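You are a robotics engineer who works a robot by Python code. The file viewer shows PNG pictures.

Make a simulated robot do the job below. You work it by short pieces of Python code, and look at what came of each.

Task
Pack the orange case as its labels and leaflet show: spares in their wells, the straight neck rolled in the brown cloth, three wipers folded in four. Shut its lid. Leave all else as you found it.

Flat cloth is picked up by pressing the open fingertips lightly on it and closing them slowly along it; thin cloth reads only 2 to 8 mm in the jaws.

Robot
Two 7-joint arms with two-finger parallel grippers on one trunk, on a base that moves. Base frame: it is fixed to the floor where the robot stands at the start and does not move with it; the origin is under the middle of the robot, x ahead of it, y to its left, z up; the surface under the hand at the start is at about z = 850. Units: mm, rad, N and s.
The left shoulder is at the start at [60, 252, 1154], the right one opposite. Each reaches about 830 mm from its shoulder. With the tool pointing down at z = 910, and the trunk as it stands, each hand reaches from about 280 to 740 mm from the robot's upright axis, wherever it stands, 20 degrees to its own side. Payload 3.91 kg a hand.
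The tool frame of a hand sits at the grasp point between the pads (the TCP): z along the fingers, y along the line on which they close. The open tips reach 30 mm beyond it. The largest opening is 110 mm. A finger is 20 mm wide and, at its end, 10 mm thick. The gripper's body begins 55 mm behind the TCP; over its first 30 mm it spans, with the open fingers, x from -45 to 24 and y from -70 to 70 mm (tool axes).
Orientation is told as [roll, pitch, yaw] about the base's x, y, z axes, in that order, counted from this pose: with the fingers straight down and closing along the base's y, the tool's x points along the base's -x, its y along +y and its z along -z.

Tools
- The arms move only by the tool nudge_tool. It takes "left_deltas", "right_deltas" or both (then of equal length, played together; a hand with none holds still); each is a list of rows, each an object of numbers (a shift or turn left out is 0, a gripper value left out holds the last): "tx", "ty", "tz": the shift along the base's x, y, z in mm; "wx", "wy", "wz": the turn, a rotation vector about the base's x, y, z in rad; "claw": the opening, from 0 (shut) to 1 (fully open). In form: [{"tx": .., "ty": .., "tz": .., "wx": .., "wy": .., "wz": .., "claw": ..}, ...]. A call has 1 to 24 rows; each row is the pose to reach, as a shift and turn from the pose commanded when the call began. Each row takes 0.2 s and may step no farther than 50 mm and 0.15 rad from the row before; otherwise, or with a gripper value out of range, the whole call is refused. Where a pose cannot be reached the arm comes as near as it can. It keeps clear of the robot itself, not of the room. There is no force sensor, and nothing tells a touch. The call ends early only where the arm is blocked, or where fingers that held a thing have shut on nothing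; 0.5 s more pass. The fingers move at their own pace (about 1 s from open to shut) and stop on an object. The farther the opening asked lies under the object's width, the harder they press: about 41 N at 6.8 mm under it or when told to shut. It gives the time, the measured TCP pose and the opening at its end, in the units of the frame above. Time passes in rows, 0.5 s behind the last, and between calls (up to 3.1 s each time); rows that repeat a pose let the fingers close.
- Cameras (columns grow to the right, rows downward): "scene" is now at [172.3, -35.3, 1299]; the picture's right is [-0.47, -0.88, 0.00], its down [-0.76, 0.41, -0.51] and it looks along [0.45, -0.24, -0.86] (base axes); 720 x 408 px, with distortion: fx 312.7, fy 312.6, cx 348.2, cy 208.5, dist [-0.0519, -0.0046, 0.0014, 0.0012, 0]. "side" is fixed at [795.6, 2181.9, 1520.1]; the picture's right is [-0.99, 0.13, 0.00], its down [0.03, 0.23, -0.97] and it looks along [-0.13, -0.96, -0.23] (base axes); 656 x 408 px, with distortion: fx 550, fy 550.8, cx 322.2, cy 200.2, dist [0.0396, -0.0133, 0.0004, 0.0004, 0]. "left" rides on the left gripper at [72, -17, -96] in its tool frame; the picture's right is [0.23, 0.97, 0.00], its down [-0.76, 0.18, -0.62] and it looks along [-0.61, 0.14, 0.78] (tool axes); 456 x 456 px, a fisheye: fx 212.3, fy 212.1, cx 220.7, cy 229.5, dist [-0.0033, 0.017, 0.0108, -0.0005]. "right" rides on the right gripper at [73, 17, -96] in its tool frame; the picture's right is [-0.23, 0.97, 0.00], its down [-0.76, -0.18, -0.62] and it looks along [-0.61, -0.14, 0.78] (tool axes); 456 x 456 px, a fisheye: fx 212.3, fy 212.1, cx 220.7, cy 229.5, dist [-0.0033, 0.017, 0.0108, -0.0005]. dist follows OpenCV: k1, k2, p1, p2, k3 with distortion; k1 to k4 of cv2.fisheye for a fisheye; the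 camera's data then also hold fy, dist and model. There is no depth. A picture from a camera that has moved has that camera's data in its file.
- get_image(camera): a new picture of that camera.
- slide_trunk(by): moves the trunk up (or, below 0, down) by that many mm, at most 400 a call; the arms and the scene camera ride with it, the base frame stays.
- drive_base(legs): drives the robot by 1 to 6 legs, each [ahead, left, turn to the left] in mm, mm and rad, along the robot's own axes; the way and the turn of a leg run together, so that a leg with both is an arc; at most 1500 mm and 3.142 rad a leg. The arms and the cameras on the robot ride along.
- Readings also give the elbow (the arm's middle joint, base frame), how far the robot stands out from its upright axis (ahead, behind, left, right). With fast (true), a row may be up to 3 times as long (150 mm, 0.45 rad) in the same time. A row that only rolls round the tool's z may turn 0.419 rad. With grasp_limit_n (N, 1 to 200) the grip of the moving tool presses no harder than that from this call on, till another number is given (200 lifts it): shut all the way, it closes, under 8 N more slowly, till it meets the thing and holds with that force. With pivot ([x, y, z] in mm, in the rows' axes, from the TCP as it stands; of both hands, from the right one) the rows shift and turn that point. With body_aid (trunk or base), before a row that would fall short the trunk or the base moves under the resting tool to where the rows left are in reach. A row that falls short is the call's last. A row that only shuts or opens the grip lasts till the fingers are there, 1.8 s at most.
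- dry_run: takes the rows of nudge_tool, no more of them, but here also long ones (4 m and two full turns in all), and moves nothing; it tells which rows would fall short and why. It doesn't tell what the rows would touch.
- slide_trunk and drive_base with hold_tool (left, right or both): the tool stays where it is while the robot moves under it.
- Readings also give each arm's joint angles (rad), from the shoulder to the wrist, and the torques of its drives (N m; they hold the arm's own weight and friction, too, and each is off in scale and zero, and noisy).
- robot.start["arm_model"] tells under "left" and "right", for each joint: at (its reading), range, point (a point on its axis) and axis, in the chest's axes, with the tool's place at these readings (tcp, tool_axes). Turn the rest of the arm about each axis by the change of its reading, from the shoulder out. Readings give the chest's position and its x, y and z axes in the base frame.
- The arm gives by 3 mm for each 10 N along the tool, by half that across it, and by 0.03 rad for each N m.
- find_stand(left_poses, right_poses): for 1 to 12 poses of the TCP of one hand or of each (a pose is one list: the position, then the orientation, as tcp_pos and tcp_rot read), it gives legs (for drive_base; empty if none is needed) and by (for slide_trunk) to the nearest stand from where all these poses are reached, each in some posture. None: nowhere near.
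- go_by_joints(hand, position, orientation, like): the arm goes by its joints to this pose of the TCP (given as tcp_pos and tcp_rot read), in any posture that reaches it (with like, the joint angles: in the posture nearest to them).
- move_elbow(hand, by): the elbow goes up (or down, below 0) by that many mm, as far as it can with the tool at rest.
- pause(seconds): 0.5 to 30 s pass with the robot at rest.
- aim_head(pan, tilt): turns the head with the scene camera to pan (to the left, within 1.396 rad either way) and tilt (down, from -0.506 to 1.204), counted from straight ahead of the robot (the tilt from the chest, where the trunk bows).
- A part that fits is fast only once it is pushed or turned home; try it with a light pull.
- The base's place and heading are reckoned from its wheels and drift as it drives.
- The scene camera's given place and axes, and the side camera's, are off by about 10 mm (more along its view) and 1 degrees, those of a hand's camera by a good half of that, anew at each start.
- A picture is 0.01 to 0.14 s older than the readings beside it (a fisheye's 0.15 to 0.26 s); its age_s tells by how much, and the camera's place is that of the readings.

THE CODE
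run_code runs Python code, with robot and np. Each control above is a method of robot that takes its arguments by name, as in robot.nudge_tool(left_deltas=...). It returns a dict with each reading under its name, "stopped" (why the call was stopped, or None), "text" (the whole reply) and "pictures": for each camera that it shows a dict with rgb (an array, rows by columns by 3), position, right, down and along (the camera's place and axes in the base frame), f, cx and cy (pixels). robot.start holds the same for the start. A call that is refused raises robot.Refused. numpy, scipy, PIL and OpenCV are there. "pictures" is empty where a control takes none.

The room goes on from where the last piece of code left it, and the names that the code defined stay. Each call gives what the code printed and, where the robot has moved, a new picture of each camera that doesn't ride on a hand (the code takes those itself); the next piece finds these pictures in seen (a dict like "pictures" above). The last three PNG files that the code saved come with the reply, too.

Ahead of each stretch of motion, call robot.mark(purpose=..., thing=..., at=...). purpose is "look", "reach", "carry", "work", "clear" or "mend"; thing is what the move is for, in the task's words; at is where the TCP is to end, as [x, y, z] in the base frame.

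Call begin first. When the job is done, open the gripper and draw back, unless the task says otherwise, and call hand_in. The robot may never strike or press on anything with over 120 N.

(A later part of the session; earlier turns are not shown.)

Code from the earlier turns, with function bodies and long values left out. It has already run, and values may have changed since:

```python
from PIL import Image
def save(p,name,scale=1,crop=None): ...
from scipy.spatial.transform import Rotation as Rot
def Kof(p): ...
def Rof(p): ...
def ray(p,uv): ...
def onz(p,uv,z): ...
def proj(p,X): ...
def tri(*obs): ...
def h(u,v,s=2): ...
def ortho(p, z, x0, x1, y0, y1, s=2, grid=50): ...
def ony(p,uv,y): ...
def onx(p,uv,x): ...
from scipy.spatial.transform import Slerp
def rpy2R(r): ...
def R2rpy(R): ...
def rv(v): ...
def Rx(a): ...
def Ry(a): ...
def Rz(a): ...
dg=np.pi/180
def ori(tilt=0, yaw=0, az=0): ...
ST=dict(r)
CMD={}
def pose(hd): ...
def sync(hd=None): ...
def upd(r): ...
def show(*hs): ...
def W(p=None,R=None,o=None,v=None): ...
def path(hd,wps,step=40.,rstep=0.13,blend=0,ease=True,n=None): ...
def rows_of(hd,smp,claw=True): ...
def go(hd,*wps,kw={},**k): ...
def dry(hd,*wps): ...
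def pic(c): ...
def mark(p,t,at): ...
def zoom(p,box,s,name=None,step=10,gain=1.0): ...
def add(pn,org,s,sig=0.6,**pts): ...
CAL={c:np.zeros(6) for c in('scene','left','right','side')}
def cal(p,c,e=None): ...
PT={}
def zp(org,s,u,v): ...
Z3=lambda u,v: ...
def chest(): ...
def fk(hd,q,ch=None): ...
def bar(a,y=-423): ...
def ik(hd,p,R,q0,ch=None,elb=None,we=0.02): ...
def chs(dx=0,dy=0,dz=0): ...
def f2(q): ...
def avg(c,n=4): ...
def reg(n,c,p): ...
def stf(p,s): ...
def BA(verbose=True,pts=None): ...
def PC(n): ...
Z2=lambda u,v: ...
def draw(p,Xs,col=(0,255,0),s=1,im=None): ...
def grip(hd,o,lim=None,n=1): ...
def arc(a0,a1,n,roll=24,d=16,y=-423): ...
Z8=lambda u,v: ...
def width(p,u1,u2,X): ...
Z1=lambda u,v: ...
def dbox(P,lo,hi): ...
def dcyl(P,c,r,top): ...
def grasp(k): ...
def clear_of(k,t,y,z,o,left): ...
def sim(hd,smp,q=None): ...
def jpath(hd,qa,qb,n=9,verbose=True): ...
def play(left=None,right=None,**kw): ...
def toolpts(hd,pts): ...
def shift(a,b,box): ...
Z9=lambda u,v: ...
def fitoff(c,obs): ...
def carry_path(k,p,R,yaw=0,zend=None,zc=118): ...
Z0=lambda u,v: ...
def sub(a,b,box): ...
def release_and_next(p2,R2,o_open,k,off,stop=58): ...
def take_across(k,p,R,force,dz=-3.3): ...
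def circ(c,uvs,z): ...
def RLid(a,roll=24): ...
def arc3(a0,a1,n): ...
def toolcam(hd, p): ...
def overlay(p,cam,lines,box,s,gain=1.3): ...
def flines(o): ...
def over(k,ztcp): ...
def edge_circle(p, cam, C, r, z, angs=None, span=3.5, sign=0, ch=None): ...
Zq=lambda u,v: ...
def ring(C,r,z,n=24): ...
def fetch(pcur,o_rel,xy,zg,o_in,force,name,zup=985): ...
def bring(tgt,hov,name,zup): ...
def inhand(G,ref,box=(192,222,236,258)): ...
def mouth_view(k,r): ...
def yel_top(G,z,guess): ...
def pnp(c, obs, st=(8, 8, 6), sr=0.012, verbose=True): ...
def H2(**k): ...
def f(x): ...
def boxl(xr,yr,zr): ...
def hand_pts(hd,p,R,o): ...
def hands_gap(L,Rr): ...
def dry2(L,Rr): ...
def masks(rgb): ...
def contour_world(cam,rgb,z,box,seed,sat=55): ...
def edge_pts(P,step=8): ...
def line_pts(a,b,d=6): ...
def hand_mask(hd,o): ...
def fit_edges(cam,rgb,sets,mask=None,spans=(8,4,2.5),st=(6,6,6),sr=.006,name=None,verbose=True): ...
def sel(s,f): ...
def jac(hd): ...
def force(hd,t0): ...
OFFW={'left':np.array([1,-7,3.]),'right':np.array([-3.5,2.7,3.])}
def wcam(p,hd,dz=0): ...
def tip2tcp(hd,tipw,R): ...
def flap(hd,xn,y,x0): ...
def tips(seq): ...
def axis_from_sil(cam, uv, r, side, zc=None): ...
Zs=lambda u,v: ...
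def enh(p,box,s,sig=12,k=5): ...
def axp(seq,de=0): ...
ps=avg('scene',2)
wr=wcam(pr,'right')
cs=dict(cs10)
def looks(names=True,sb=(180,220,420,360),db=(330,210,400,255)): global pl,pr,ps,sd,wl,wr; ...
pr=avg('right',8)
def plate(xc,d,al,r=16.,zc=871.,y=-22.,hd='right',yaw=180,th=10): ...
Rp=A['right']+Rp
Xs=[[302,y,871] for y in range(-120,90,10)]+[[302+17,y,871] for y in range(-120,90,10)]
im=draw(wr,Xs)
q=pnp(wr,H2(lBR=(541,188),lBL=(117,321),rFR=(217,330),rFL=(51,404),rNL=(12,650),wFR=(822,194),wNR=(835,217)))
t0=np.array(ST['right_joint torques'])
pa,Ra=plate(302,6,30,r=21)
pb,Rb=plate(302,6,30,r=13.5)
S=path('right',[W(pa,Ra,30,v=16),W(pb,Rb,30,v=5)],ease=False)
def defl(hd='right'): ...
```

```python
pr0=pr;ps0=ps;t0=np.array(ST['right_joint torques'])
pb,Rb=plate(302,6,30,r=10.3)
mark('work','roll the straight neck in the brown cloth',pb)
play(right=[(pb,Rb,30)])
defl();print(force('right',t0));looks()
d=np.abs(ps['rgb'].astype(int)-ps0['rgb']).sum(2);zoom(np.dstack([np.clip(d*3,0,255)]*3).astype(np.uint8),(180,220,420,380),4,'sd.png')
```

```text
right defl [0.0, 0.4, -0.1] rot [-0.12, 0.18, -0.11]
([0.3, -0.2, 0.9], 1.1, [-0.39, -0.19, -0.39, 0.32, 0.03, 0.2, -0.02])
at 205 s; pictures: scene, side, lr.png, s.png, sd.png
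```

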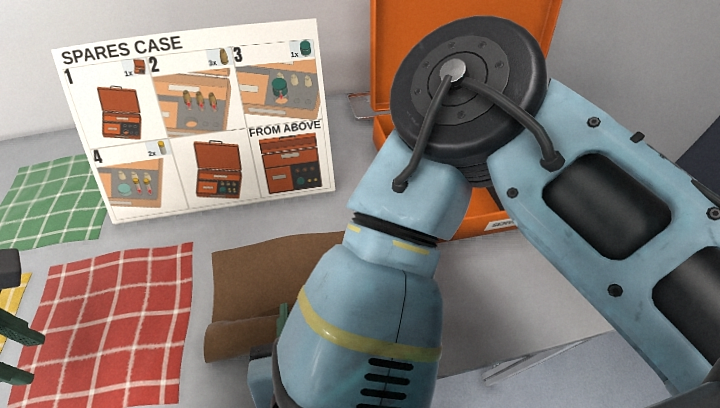

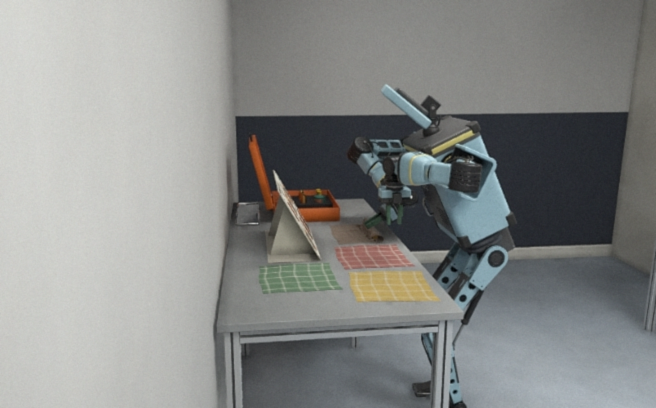

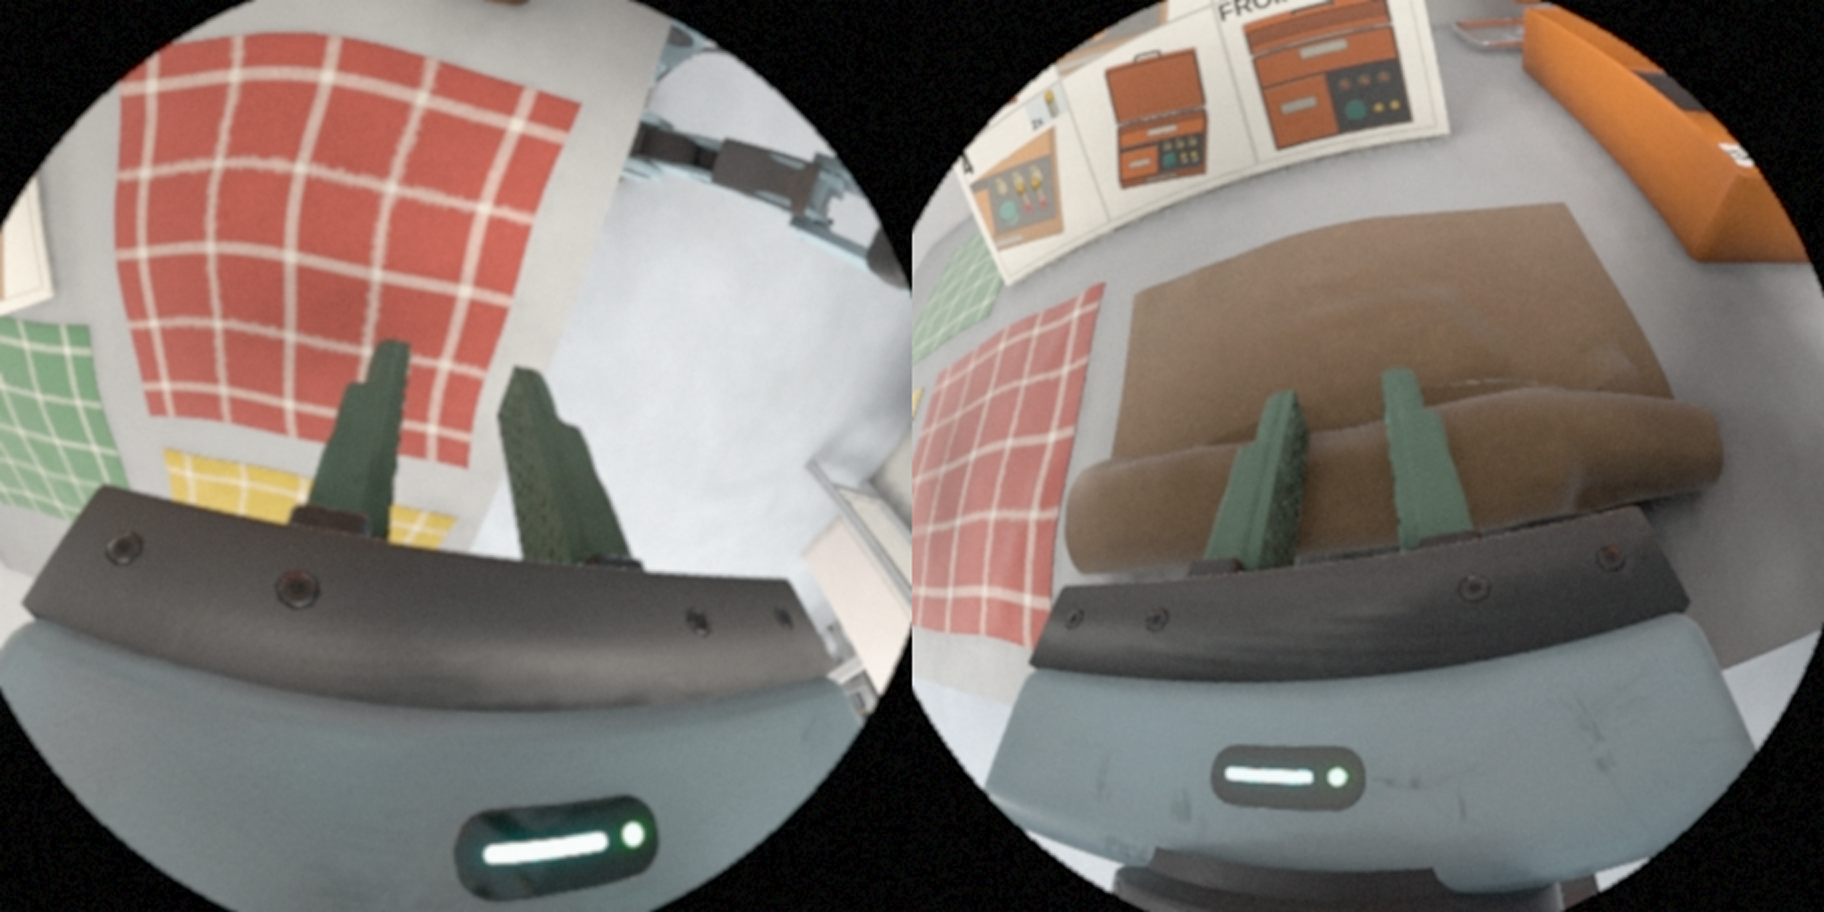

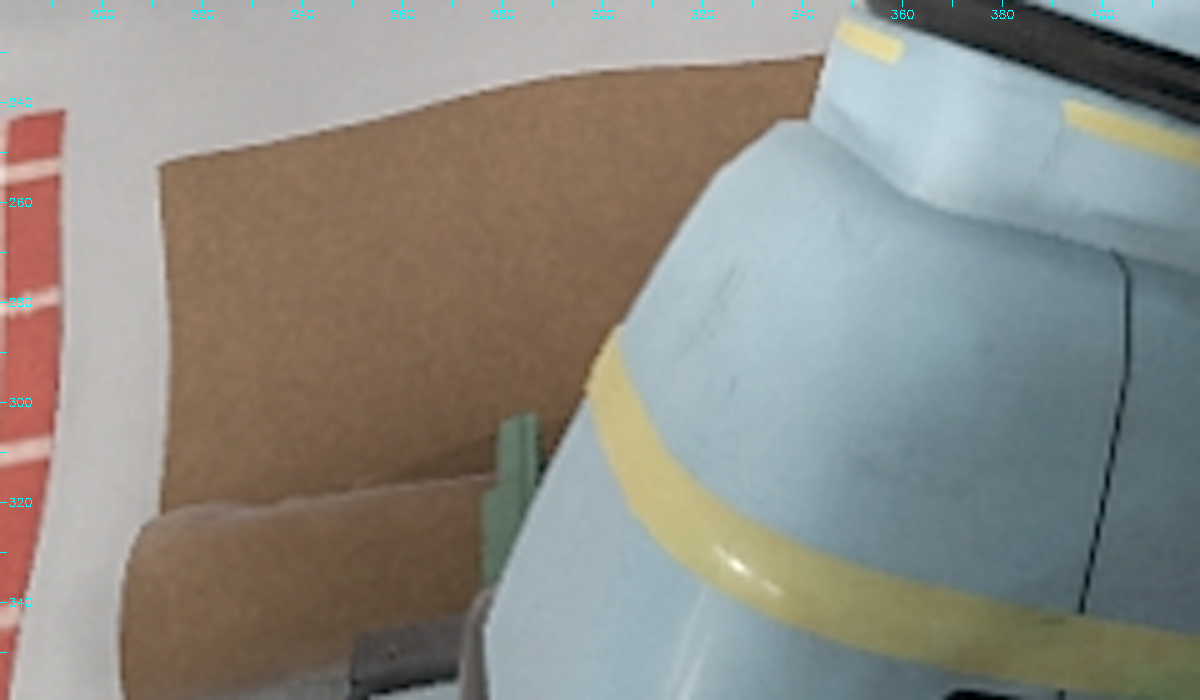

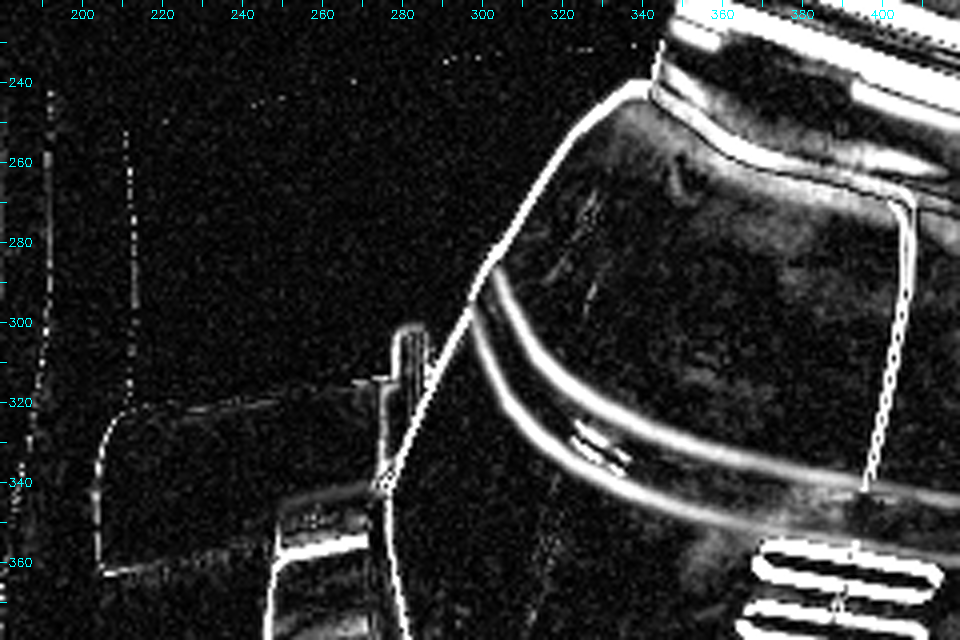

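```python
p,R=pose('right');o=ST['right_opening'];print(o)
def fing(hd,p,R,o):
    L=[]
    for s in(1,-1):
        for a,b in(((10,s*o/2,30),(10,s*(o/2+10),30)),((-10,s*o/2,30),(-10,s*(o/2+10),30)),((10,s*(o/2+10),30),(-10,s*(o/2+10),30)),((10,s*(o/2+10),30),(10,s*(o/2+10),8)),((-10,s*(o/2+10),30),(-10,s*(o/2+10),8)),((10,s*o/2,30),(10,s*o/2,-55)),((-10,s*o/2,30),(-10,s*o/2,-55))):
            L.append((p+R@np.array(a,float),p+R@np.array(b,float)))
    return L
Image.fromarray(overlay(ps,cs,fing('right',p+OFFW['right'],R,o),(255,285,315,345),14)).save('a.png')
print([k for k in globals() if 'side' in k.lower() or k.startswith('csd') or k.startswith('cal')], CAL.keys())
sd=avg('side',12);sc=cal(sd,'side') if 'side' in CAL else sd
th=np.linspace(0,2*np.pi,13)
circ=lambda x,y,z,r:[(np.array([x+r*np.cos(a),y,z+r*np.sin(a)]),np.array([x+r*np.cos(b),y,z+r*np.sin(b)])) for a,b in zip(th[:-1],th[1:])]
Image.fromarray(overlay(sd,sc,fing('right',p+OFFW['right'],R,o)+circ(302,85,871,13)+[(PT['rFR'],PT['rFL']),(PT['cbNL'],PT['cNL']),((451,113,855),(451,-160,855))],(328,208,390,252),18)).save('b.png')
```

```text
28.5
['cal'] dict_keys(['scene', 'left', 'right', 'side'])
at 205 s; pictures: a.png, b.png
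```

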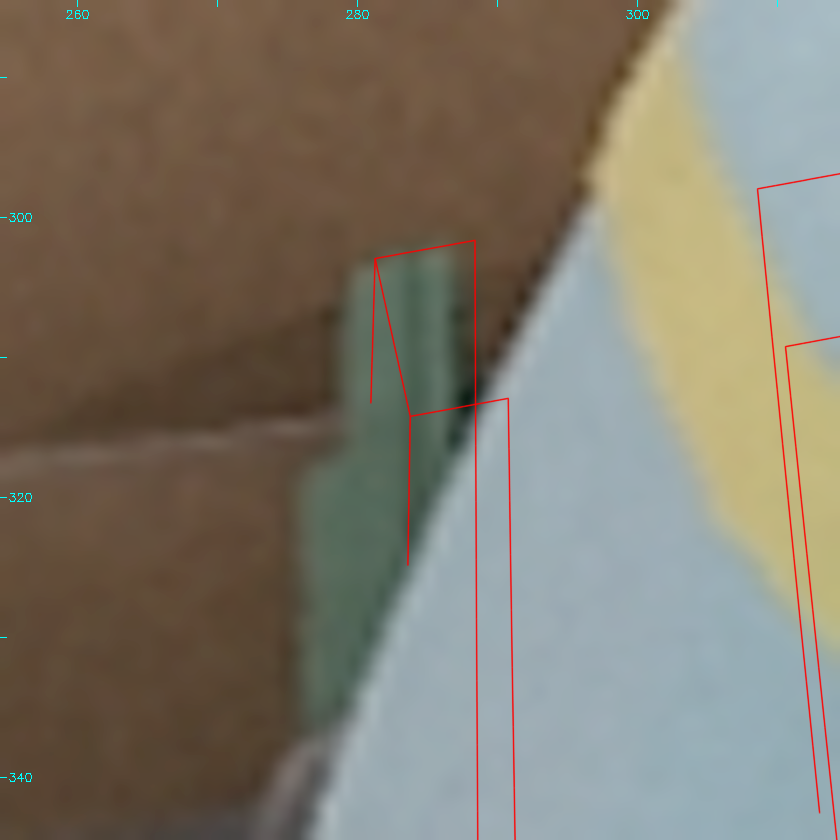

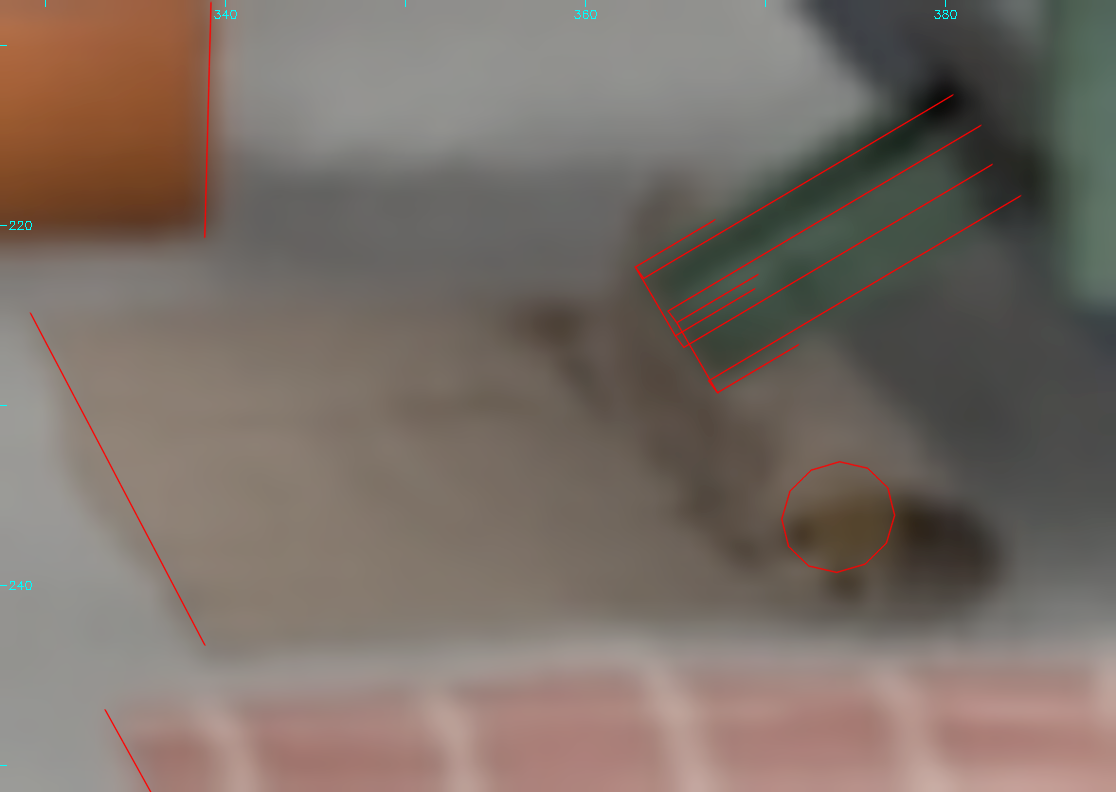

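```python
t0=np.array(ST['right_joint torques'])
pb,Rb=plate(299,7,30,r=8.5)
play(right=[(pb,Rb,30)])
defl();print(force('right',t0));looks()
```

```text
right defl [1.1, 0.0, 1.4] rot [0.06, -0.16, -0.11]
([1.8, 0.6, 4.4], 5.5, [-2.37, -1.07, -1.39, 0.86, 0.54, 0.84, 0.01])
at 205 s; pictures: scene, side, lr.png, s.png, sd.png
```

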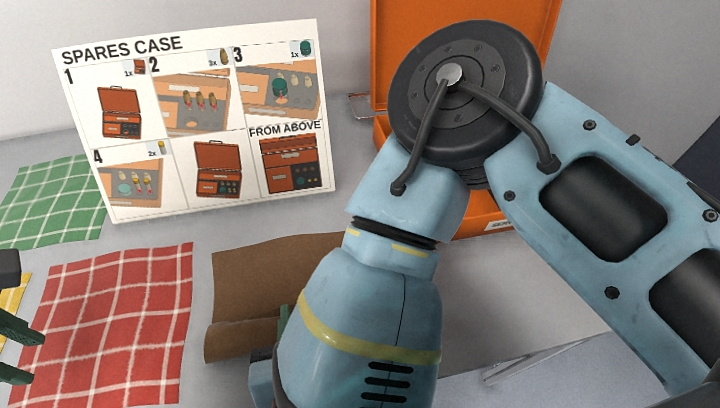

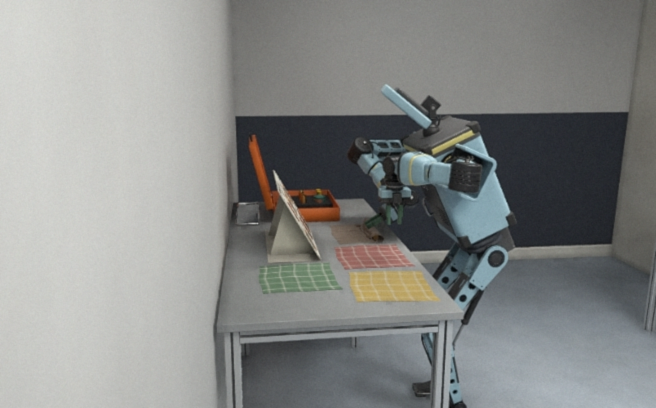

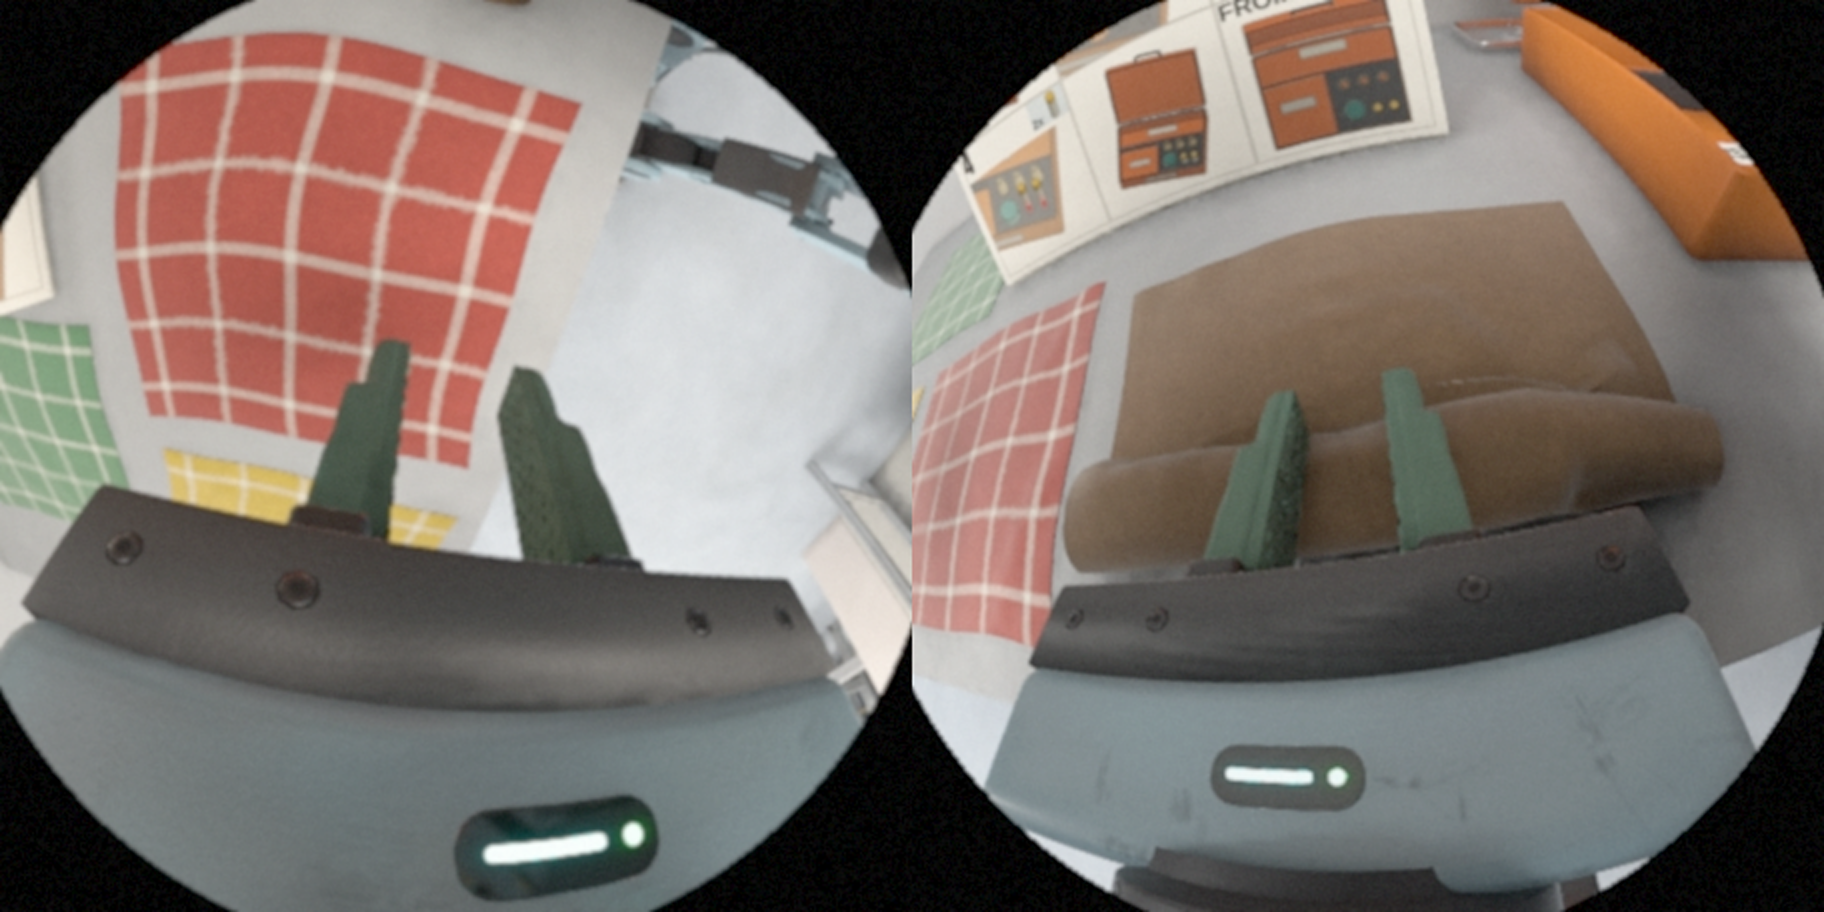

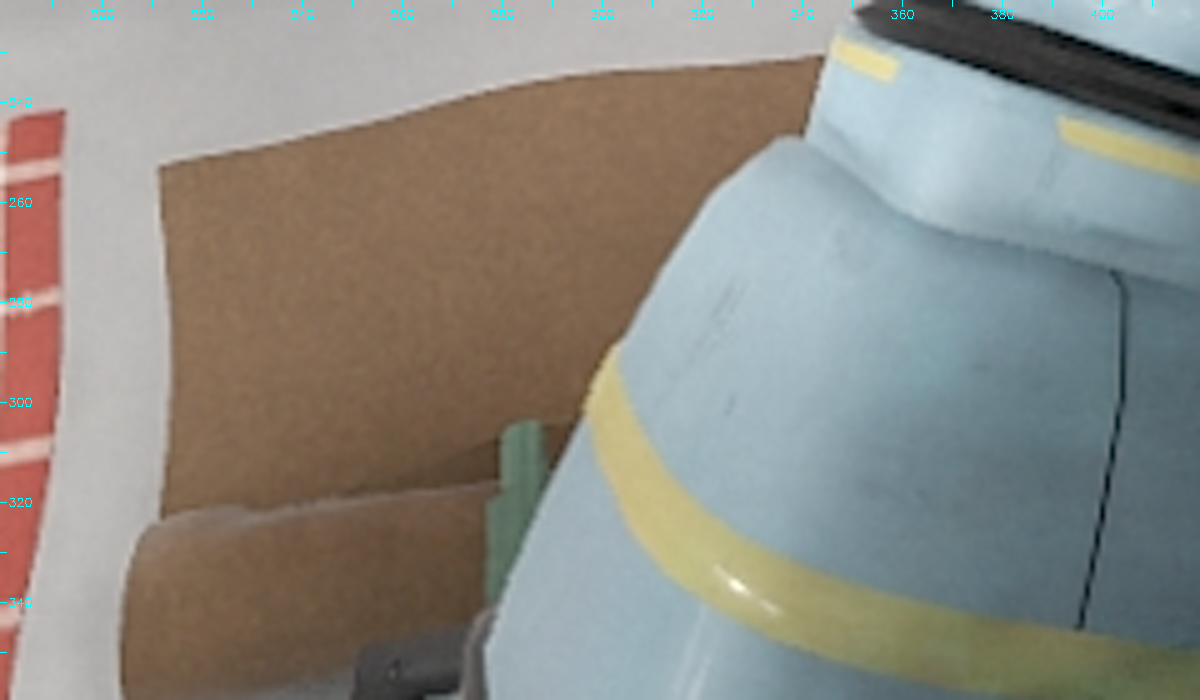

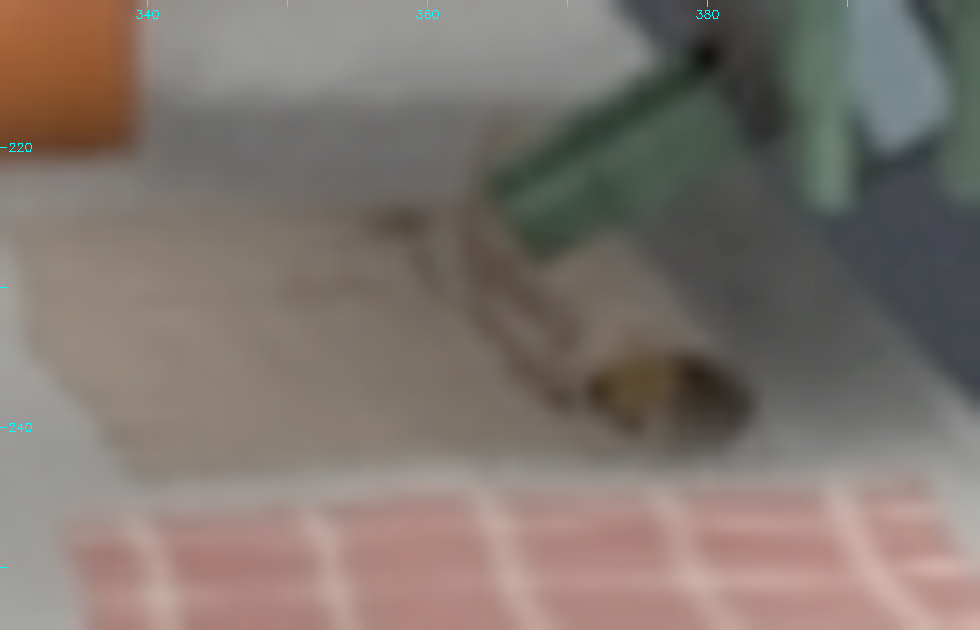

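```python
def stroke(x0,s,d0,a0,a1,r,n=8,o=30,y=-22.,y1=None,yawc=0):
    S=[];ts=np.linspace(0,1,n+1)[1:];ts=.5*ts+.5*(3*ts**2-2*ts**3)
    for t in ts:
        al=a0+(a1-a0)*t
        p,R=plate(x0+s*t,d0+s*t-15*(al-a0)*dg,al,r=r,y=y if y1 is None else y+(y1-y)*t)
        S.append((p,R,o))
    return S
S=stroke(299,40,7,30,22.5,8.5)
txt=robot.dry_run(right_deltas=rows_of('right',S))['text'];print(txt)
print([int(hand_pts('right',p+OFFW['right'],R,o)[:,2].min()) for p,R,o in S])
if 'every row' in txt:
    mark('work','roll the straight neck in the brown cloth',S[-1][0])
    play(right=S)
    defl();print(force('right',t0));looks(db=(320,210,390,255))
```

```text
every row is in reach
[873, 871, 868, 866, 864, 862, 860, 860]
right defl [-0.5, -0.3, 0.3] rot [-0.0, 0.12, 0.21]
([-4.1, -0.5, 1.6], -0.2, [1.79, 0.25, -0.56, -1.17, -0.07, 0.07, 0.02])
at 207 s; pictures: scene, side, lr.png, s.png, sd.png
```

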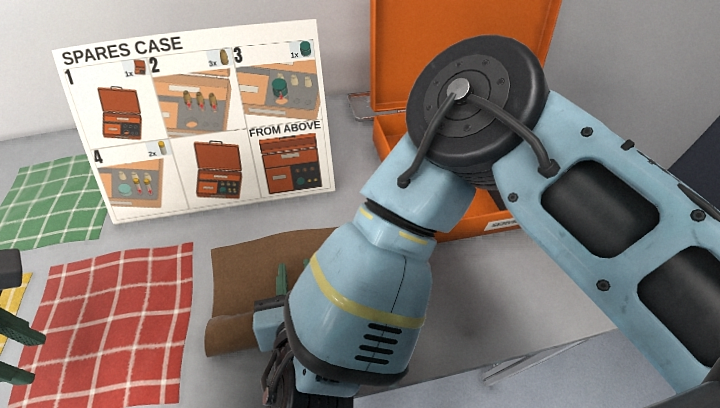

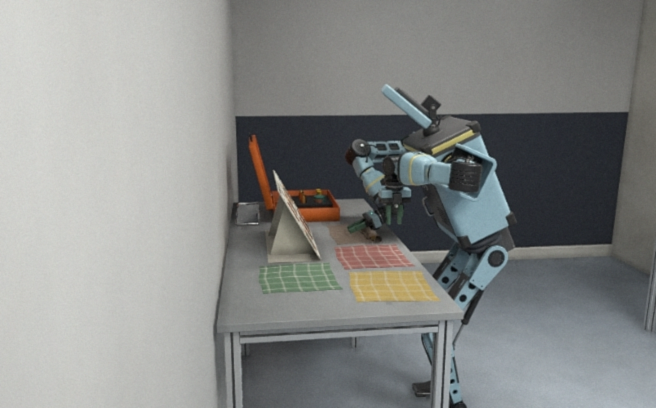

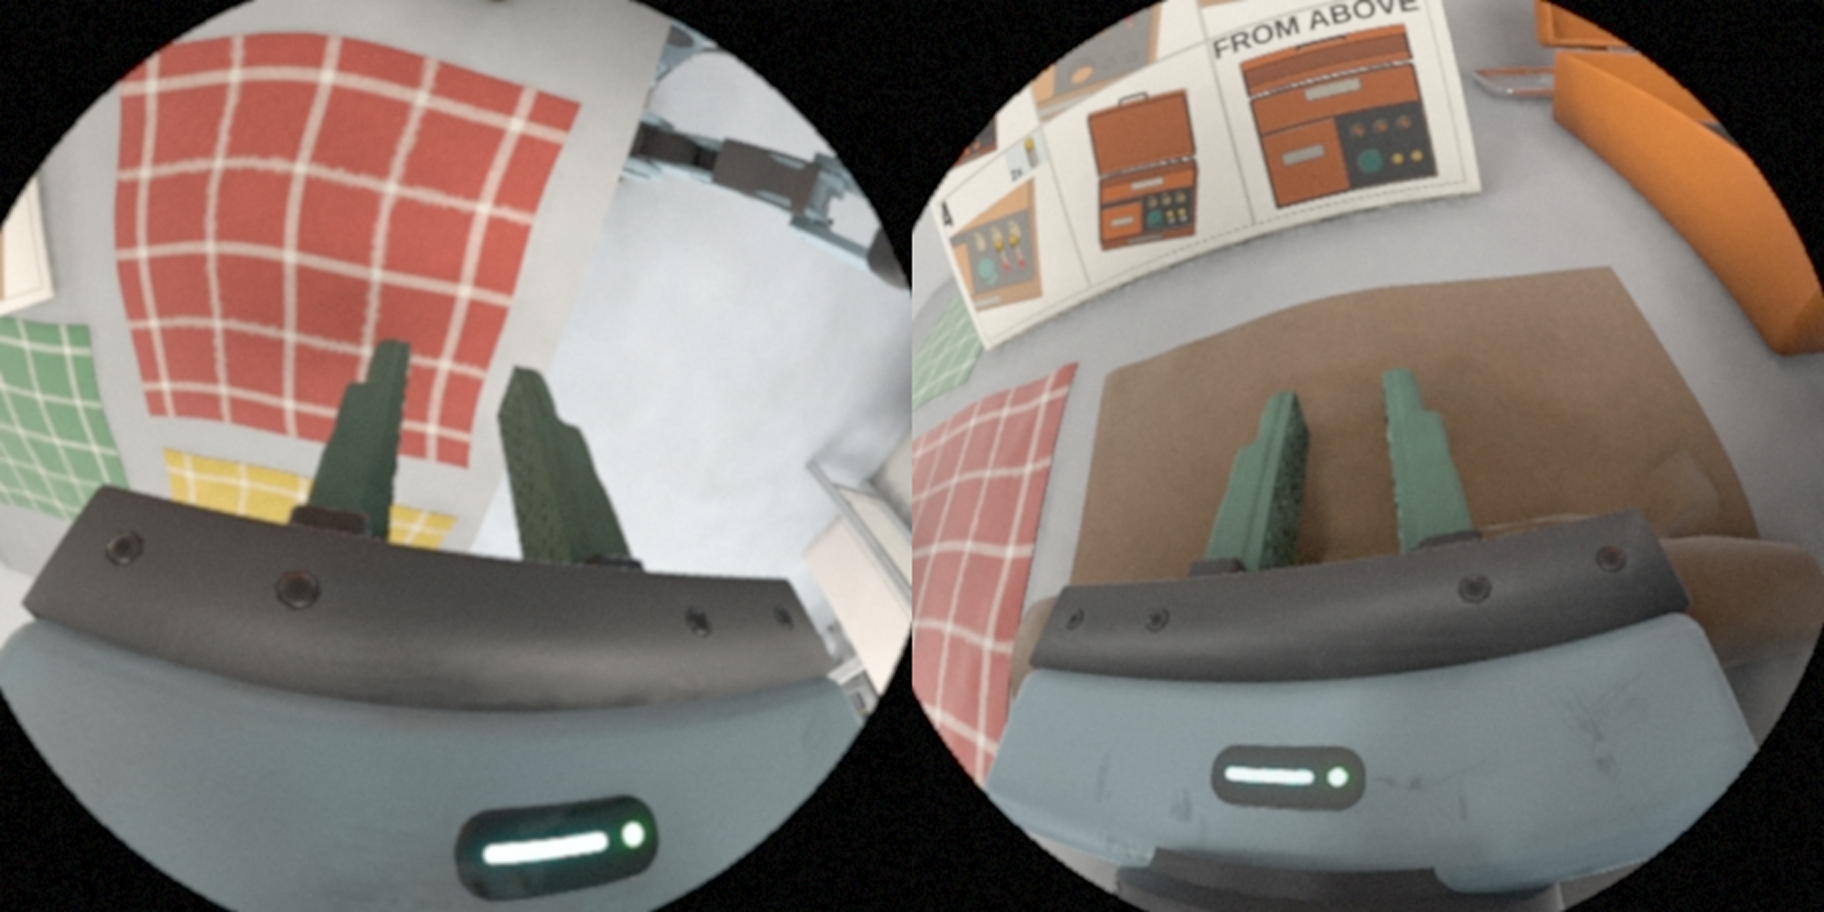

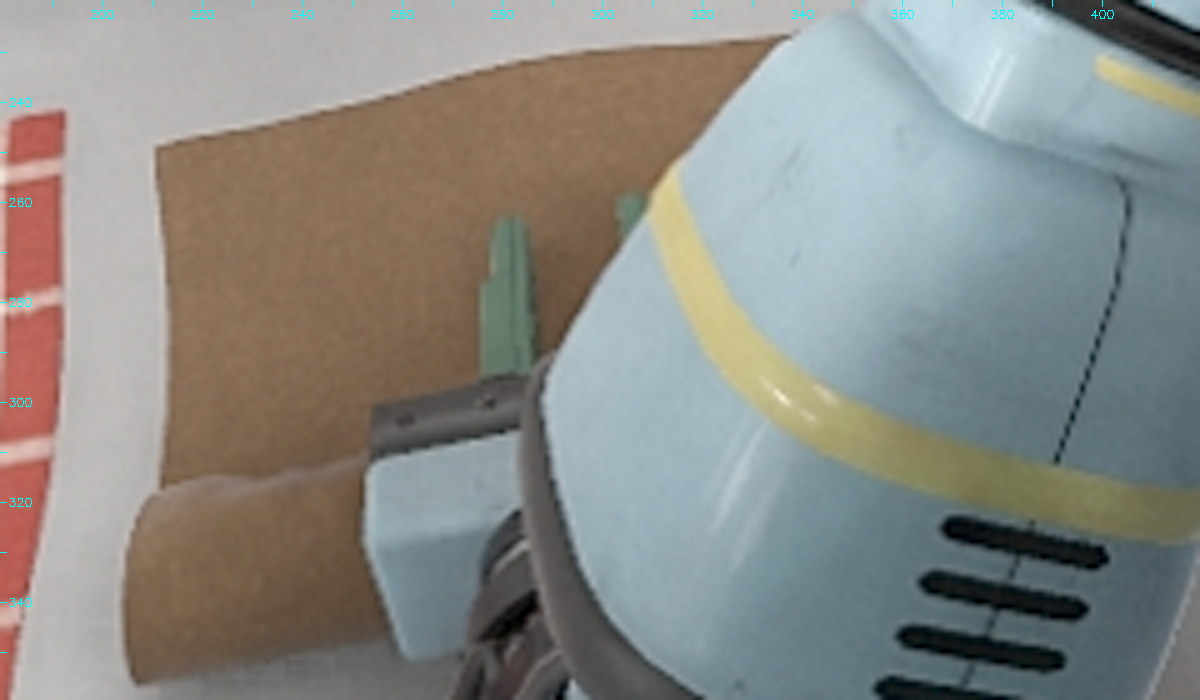

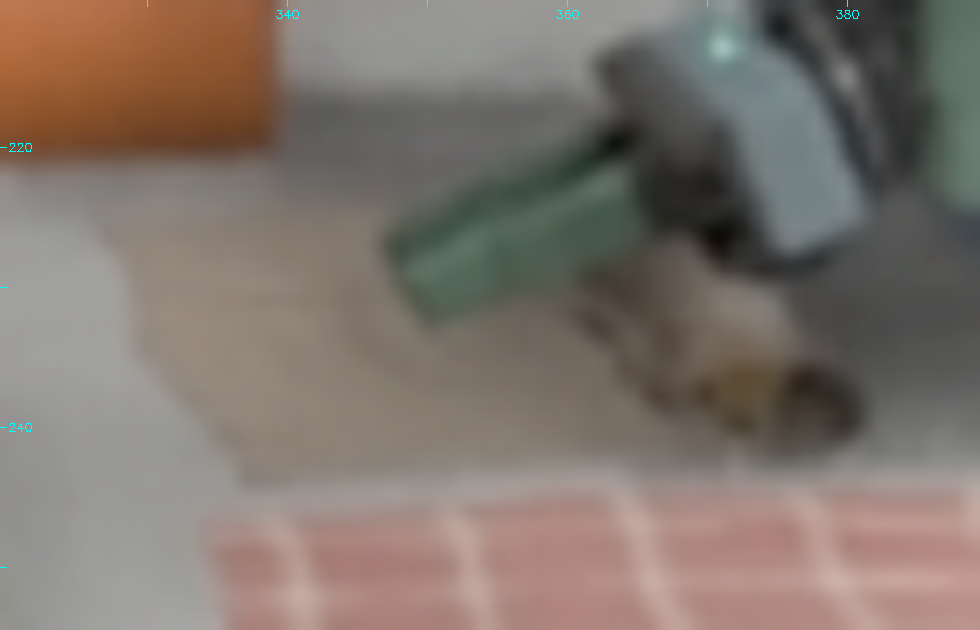

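```python
pl=avg('left',8)
zoom(pl,(130,160,330,300),6,'a.png',gain=2.2)
c=cal(pl,'left');pL,RL=pose('left');oL=ST['left_opening']
def intool(uv,x=10):
    d=ray(c,uv)@RL;o=(c['position']-pL)@RL;return (o+d*(x-o[0])/d[0]).round(1)
for uv in [(378,342),(408,343),(368,382),(348,384),(308,505),(295,507),(291,522),(362,520),(386,535),(515,368),(540,372),(555,418),(582,428),(628,560),(641,562),(643,572)]:
    print(uv,intool(h(*uv)),intool(h(*uv),12))
print(oL)
```

```text
(378, 342) [ 10.  -24.7  26.4] [ 12.  -24.4  21.9]
(408, 343) [ 10.  -16.1  29.6] [ 12.  -16.2  25. ]
(368, 382) [ 10.  -24.    2.5] [ 12.  -23.7  -1. ]
(348, 384) [ 10.  -28.4  -0. ] [ 12.  -28.   -3.4]
(308, 505) [ 10.  -28.  -39.4] [ 12.  -27.6 -41.3]
(295, 507) [ 10.  -30.  -40.4] [ 12.  -29.5 -42.2]
(291, 522) [ 10.  -29.8 -43.6] [ 12.  -29.3 -45.3]
(362, 520) [ 10.  -19.  -40.6] [ 12.  -18.9 -42.4]
(386, 535) [ 10.  -14.9 -42.8] [ 12.  -15.  -44.5]
(515, 368) [10.  16.6 28. ] [12.  15.2 23.5]
(540, 372) [10.  25.  29.5] [12.  23.4 25. ]
(555, 418) [10.  23.8  3.3] [12.  22.1 -0.3]
(582, 428) [10.  31.1  1.3] [12.  29.2 -2.2]
(628, 560) [ 10.   29.2 -41.7] [ 12.   27.4 -43.4]
(641, 562) [ 10.   32.2 -41.9] [ 12.   30.3 -43.6]
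(643, 572) [ 10.   31.8 -44.3] [ 12.   29.9 -45.9]
30.4
at 207 s; pictures: a.png
```

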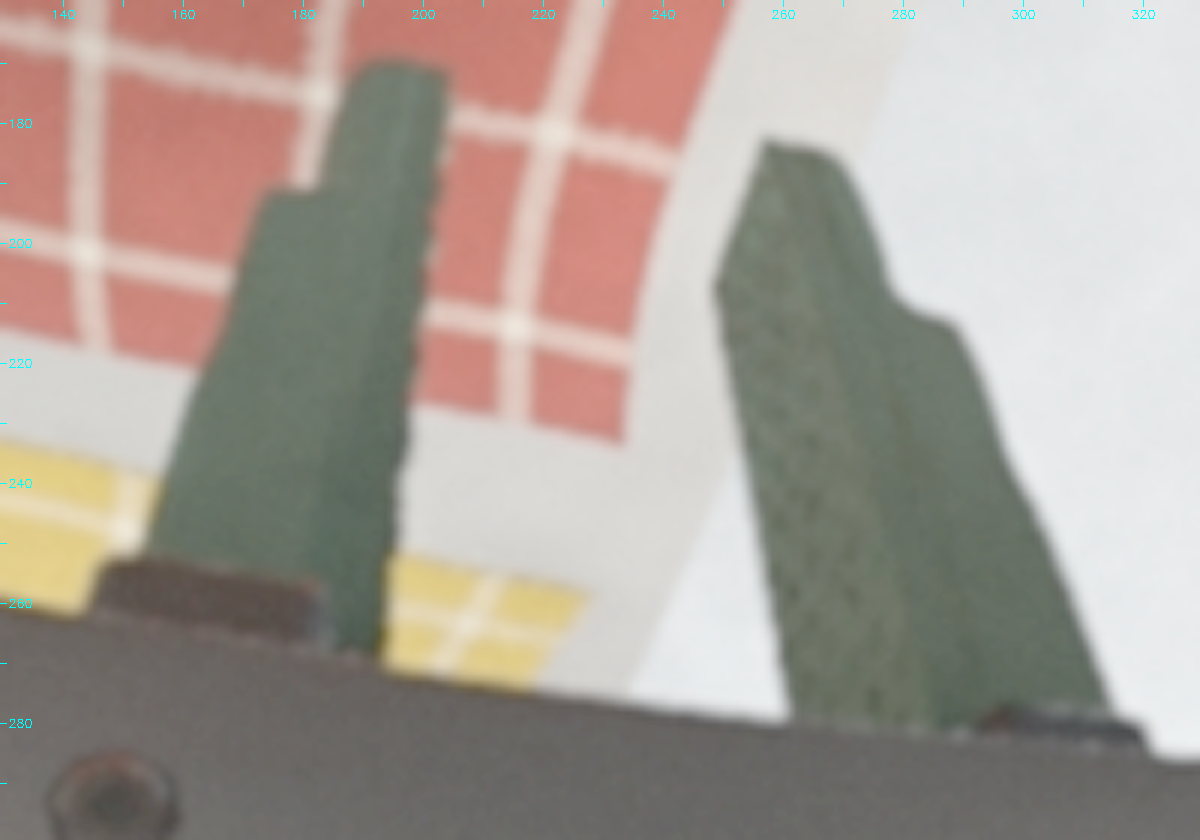

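```python
def lev(xc,u,top,az=20,y=-22.,r=15.):
    # level hand, jaws wide, lower finger on the roll; u = tool z of the contact, top = told height of the roll's top
    R=Rz(az*dg)@ori(90,90,0);z=R[:,2]
    def st(u0,hh):
        e=max(0,(u-u0)*np.cos(az*dg)-10*abs(np.sin(az*dg)))
        return max(0,np.sqrt(max(r*r-e*e,0))-(r-hh))
    dz=65+st(2,4)+st(-42,1)
    return np.array([xc,y,0])-OFFW['right']*[1,1,0]+[0,0,top+dz]-z*u,R
for az in (0,15,25,35):
    p0,R0=pose('right');q=np.array(ST['right_joint angles'])
    p1,R1=lev(307,22,882,az);p2,R2=lev(387,-55,882,az,y=-22);p3,R3=lev(387,22,882,az);p4,R4=lev(467,-55,882,az)
    S=path('right',[W(p0+[0,0,45],None,60),W(p1+[20,0,45],R1,110),W(p1),W(p2),W(p3),W(p4)])
    o=sim('right',S)
    print(az,len(S),'err',max(e for q,e,pts in o).round(1))
    for q,e,pts in o[::5]+[o[-1]]: print('   ',q.round(2).tolist(),'elb',pts[3].round(),'wr',pts[5].round())
    print(dry('right',W(p0+[0,0,45],R0),W(p1+[20,0,45],R1),W(p1,R1),W(p2,R1),W(p3,R1),W(p4,R1))[:300])
```

```text
0 26 err 53.0
    [2.17, -0.17, -2.31, 2.11, 0.51, -1.78, -0.59] elb [ 322. -206. 1186.] wr [192. -24. 973.]
    [2.12, -0.08, -2.21, 2.24, 0.32, -1.99, -0.2] elb [ 328. -233. 1172.] wr [164. -38. 998.]
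    [2.42, -0.38, -2.35, 2.28, 0.62, -1.99, 0.84] elb [ 282. -139. 1256.] wr [ 142.  -37. 1000.]
    [2.36, -0.38, -2.4, 2.22, 0.6, -1.99, 1.24] elb [ 289. -140. 1237.] wr [152. -34. 981.]
    [2.3, -0.38, -2.5, 2.04, 0.51, -1.97, 1.2] elb [ 295. -142. 1216.] wr [198. -24. 948.]
    [2.26, -0.23, -2.55, 1.69, 0.32, -1.59, 1.03] elb [ 314. -191. 1211.] wr [336. -24. 952.]
    [2.26, -0.23, -2.55, 1.69, 0.32, -1.59, 1.03] elb [ 314. -191. 1211.] wr [336. -24. 952.]
every row is in reach
15 26 err 0.0
    [2.17, -0.17, -2.31, 2.11, 0.51, -1.78, -0.59] elb [ 322. -206. 1186.] wr [192. -24. 973.]
    [2.15, -0.02, -2.22, 2.29, 0.27, -1.88, -0.23] elb [ 329. -254. 1181.] wr [ 169.  -56. 1007.]
    [1.81, 0.19, -2.05, 2.38, -0.29, -1.99, -0.11] elb [ 320. -319. 1074.] wr [ 143.  -77. 1000.]
    [1.55, 0.24, -2.04, 2.3, -0.69, -1.93, 0.09] elb [ 286. -336.  994.] wr [127. -76. 948.]
    [1.63, 0.32, -1.96, 2.15, -0.57, -1.7, 0.19] elb [ 294. -360. 1022.] wr [204. -74. 948.]
    [1.72, 0.28, -1.86, 1.75, -0.44, -1.31, 0.31] elb [ 309. -349. 1052.] wr [341. -58. 952.]
    [1.72, 0.28, -1.86, 1.75, -0.44, -1.31, 0.31] elb [ 309. -349. 1052.] wr [341. -58. 952.]
every row is in reach
25 26 err 0.0
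    [2.17, -0.17, -2.31, 2.11, 0.51, -1.78, -0.59] elb [ 322. -206. 1186.] wr [192. -24. 973.]
    [2.17, 0.02, -2.22, 2.32, 0.24, -1.8, -0.25] elb [ 330. -267. 1188.] wr [ 173.  -67. 1013.]
    [2.04, 0.16, -2.23, 2.43, -0.18, -1.86, 0.14] elb [ 330. -312. 1147.] wr [ 153. -103. 1005.]
    [1.86, 0.16, -2.32, 2.35, -0.54, -1.92, 0.43] elb [ 323. -314. 1084.] wr [ 137. -109.  948.]
    [1.95, 0.24, -2.27, 2.19, -0.47, -1.65, 0.53] elb [ 324. -341. 1115.] wr [ 217. -105.  948.]
    [2.01, 0.21, -2.21, 1.77, -0.39, -1.25, 0.66] elb [ 328. -329. 1135.] wr [349. -81. 952.]
    [2.01, 0.21, -2.21, 1.77, -0.39, -1.25, 0.66] elb [ 328. -329. 1135.] wr [349. -81. 952.]
every row is in reach
35 25 err 0.0
    [2.17, -0.17, -2.31, 2.11, 0.51, -1.78, -0.59] elb [ 322. -206. 1186.] wr [192. -24. 973.]
    [2.18, 0.07, -2.23, 2.35, 0.2, -1.72, -0.26] elb [ 329. -284. 1194.] wr [ 178.  -80. 1018.]
    [2.06, 0.28, -2.25, 2.47, -0.3, -1.65, 0.13] elb [ 324. -353. 1152.] wr [ 165. -130. 1008.]
    [1.89, 0.32, -2.31, 2.33, -0.66, -1.6, 0.44] elb [ 315. -365. 1095.] wr [ 173. -134.  948.]
    [1.95, 0.38, -2.29, 2.22, -0.64, -1.42, 0.54] elb [ 312. -386. 1116.] wr [ 227. -142.  947.]
    [2.0, 0.27, -2.2, 1.77, -0.56, -1.06, 0.72] elb [ 324. -349. 1132.] wr [ 360. -101.  952.]
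every row is in reach
at 207 s; pictures: scene, side
```

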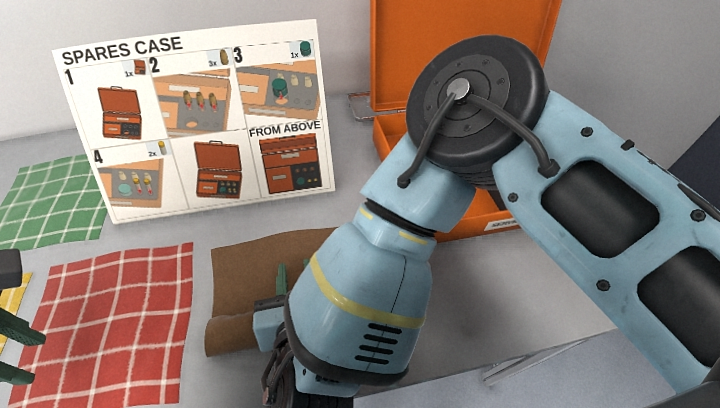

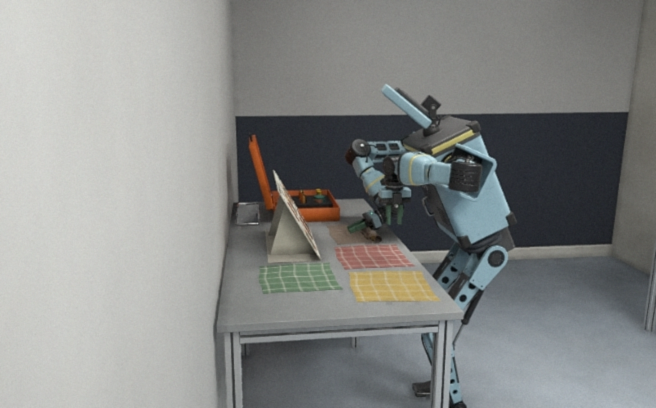

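```python
AZ=25;YT=-6.
def lv(xc,u,top,dz=0):
    p,R=lev(xc,u,top+dz,AZ,y=YT+u*np.sin(AZ*dg));return p,R
p0,R0=CMD['right'][:2]
p1,R1=lv(307,22,882,14)
S=path('right',[W(p0+[6,0,45],R0,45,v=30),W(p1+[25,0,25],Slerp([0,1],Rot.from_matrix(np.array([R0,R1])))(.8).as_matrix(),100),W(p1,R1,110)],blend=.7)
print(len(S),[int(hand_pts('right',p+OFFW['right'],R,o)[:,2].min()) for p,R,o in S])
txt=robot.dry_run(right_deltas=rows_of('right',S))['text'];print(txt)
if 'every row' in txt:
    mark('mend','roll the straight neck in the brown cloth',S[-1][0])
    play(right=S);show('right');defl();looks(db=(320,200,400,255))
```

```text
15 [874, 899, 906, 908, 909, 910, 911, 913, 914, 915, 916, 915, 905, 894, 889]
every row is in reach
right pos [291.3, -7.6, 960.9] rot [-1.571, 0.0, 2.011] open 107.6 elb [312.0, -315.2, 1043.9] 
   q [1.724, 0.173, -2.176, 2.367, -0.602, -1.904, 0.227] tq [10.88, -1.24, 6.47, 4.01, -1.05, -0.16, -0.05] 
   cmd [291.1  -7.5 961. ]
t 210.9 stopped None base [-58.0, -29.6, -0.007] chest [-18.7, -28.8, 1162.7]
right defl [0.2, -0.1, -0.1] rot [0.0, -0.01, 0.22]
at 211 s; pictures: scene, side, lr.png, s.png, sd.png
```

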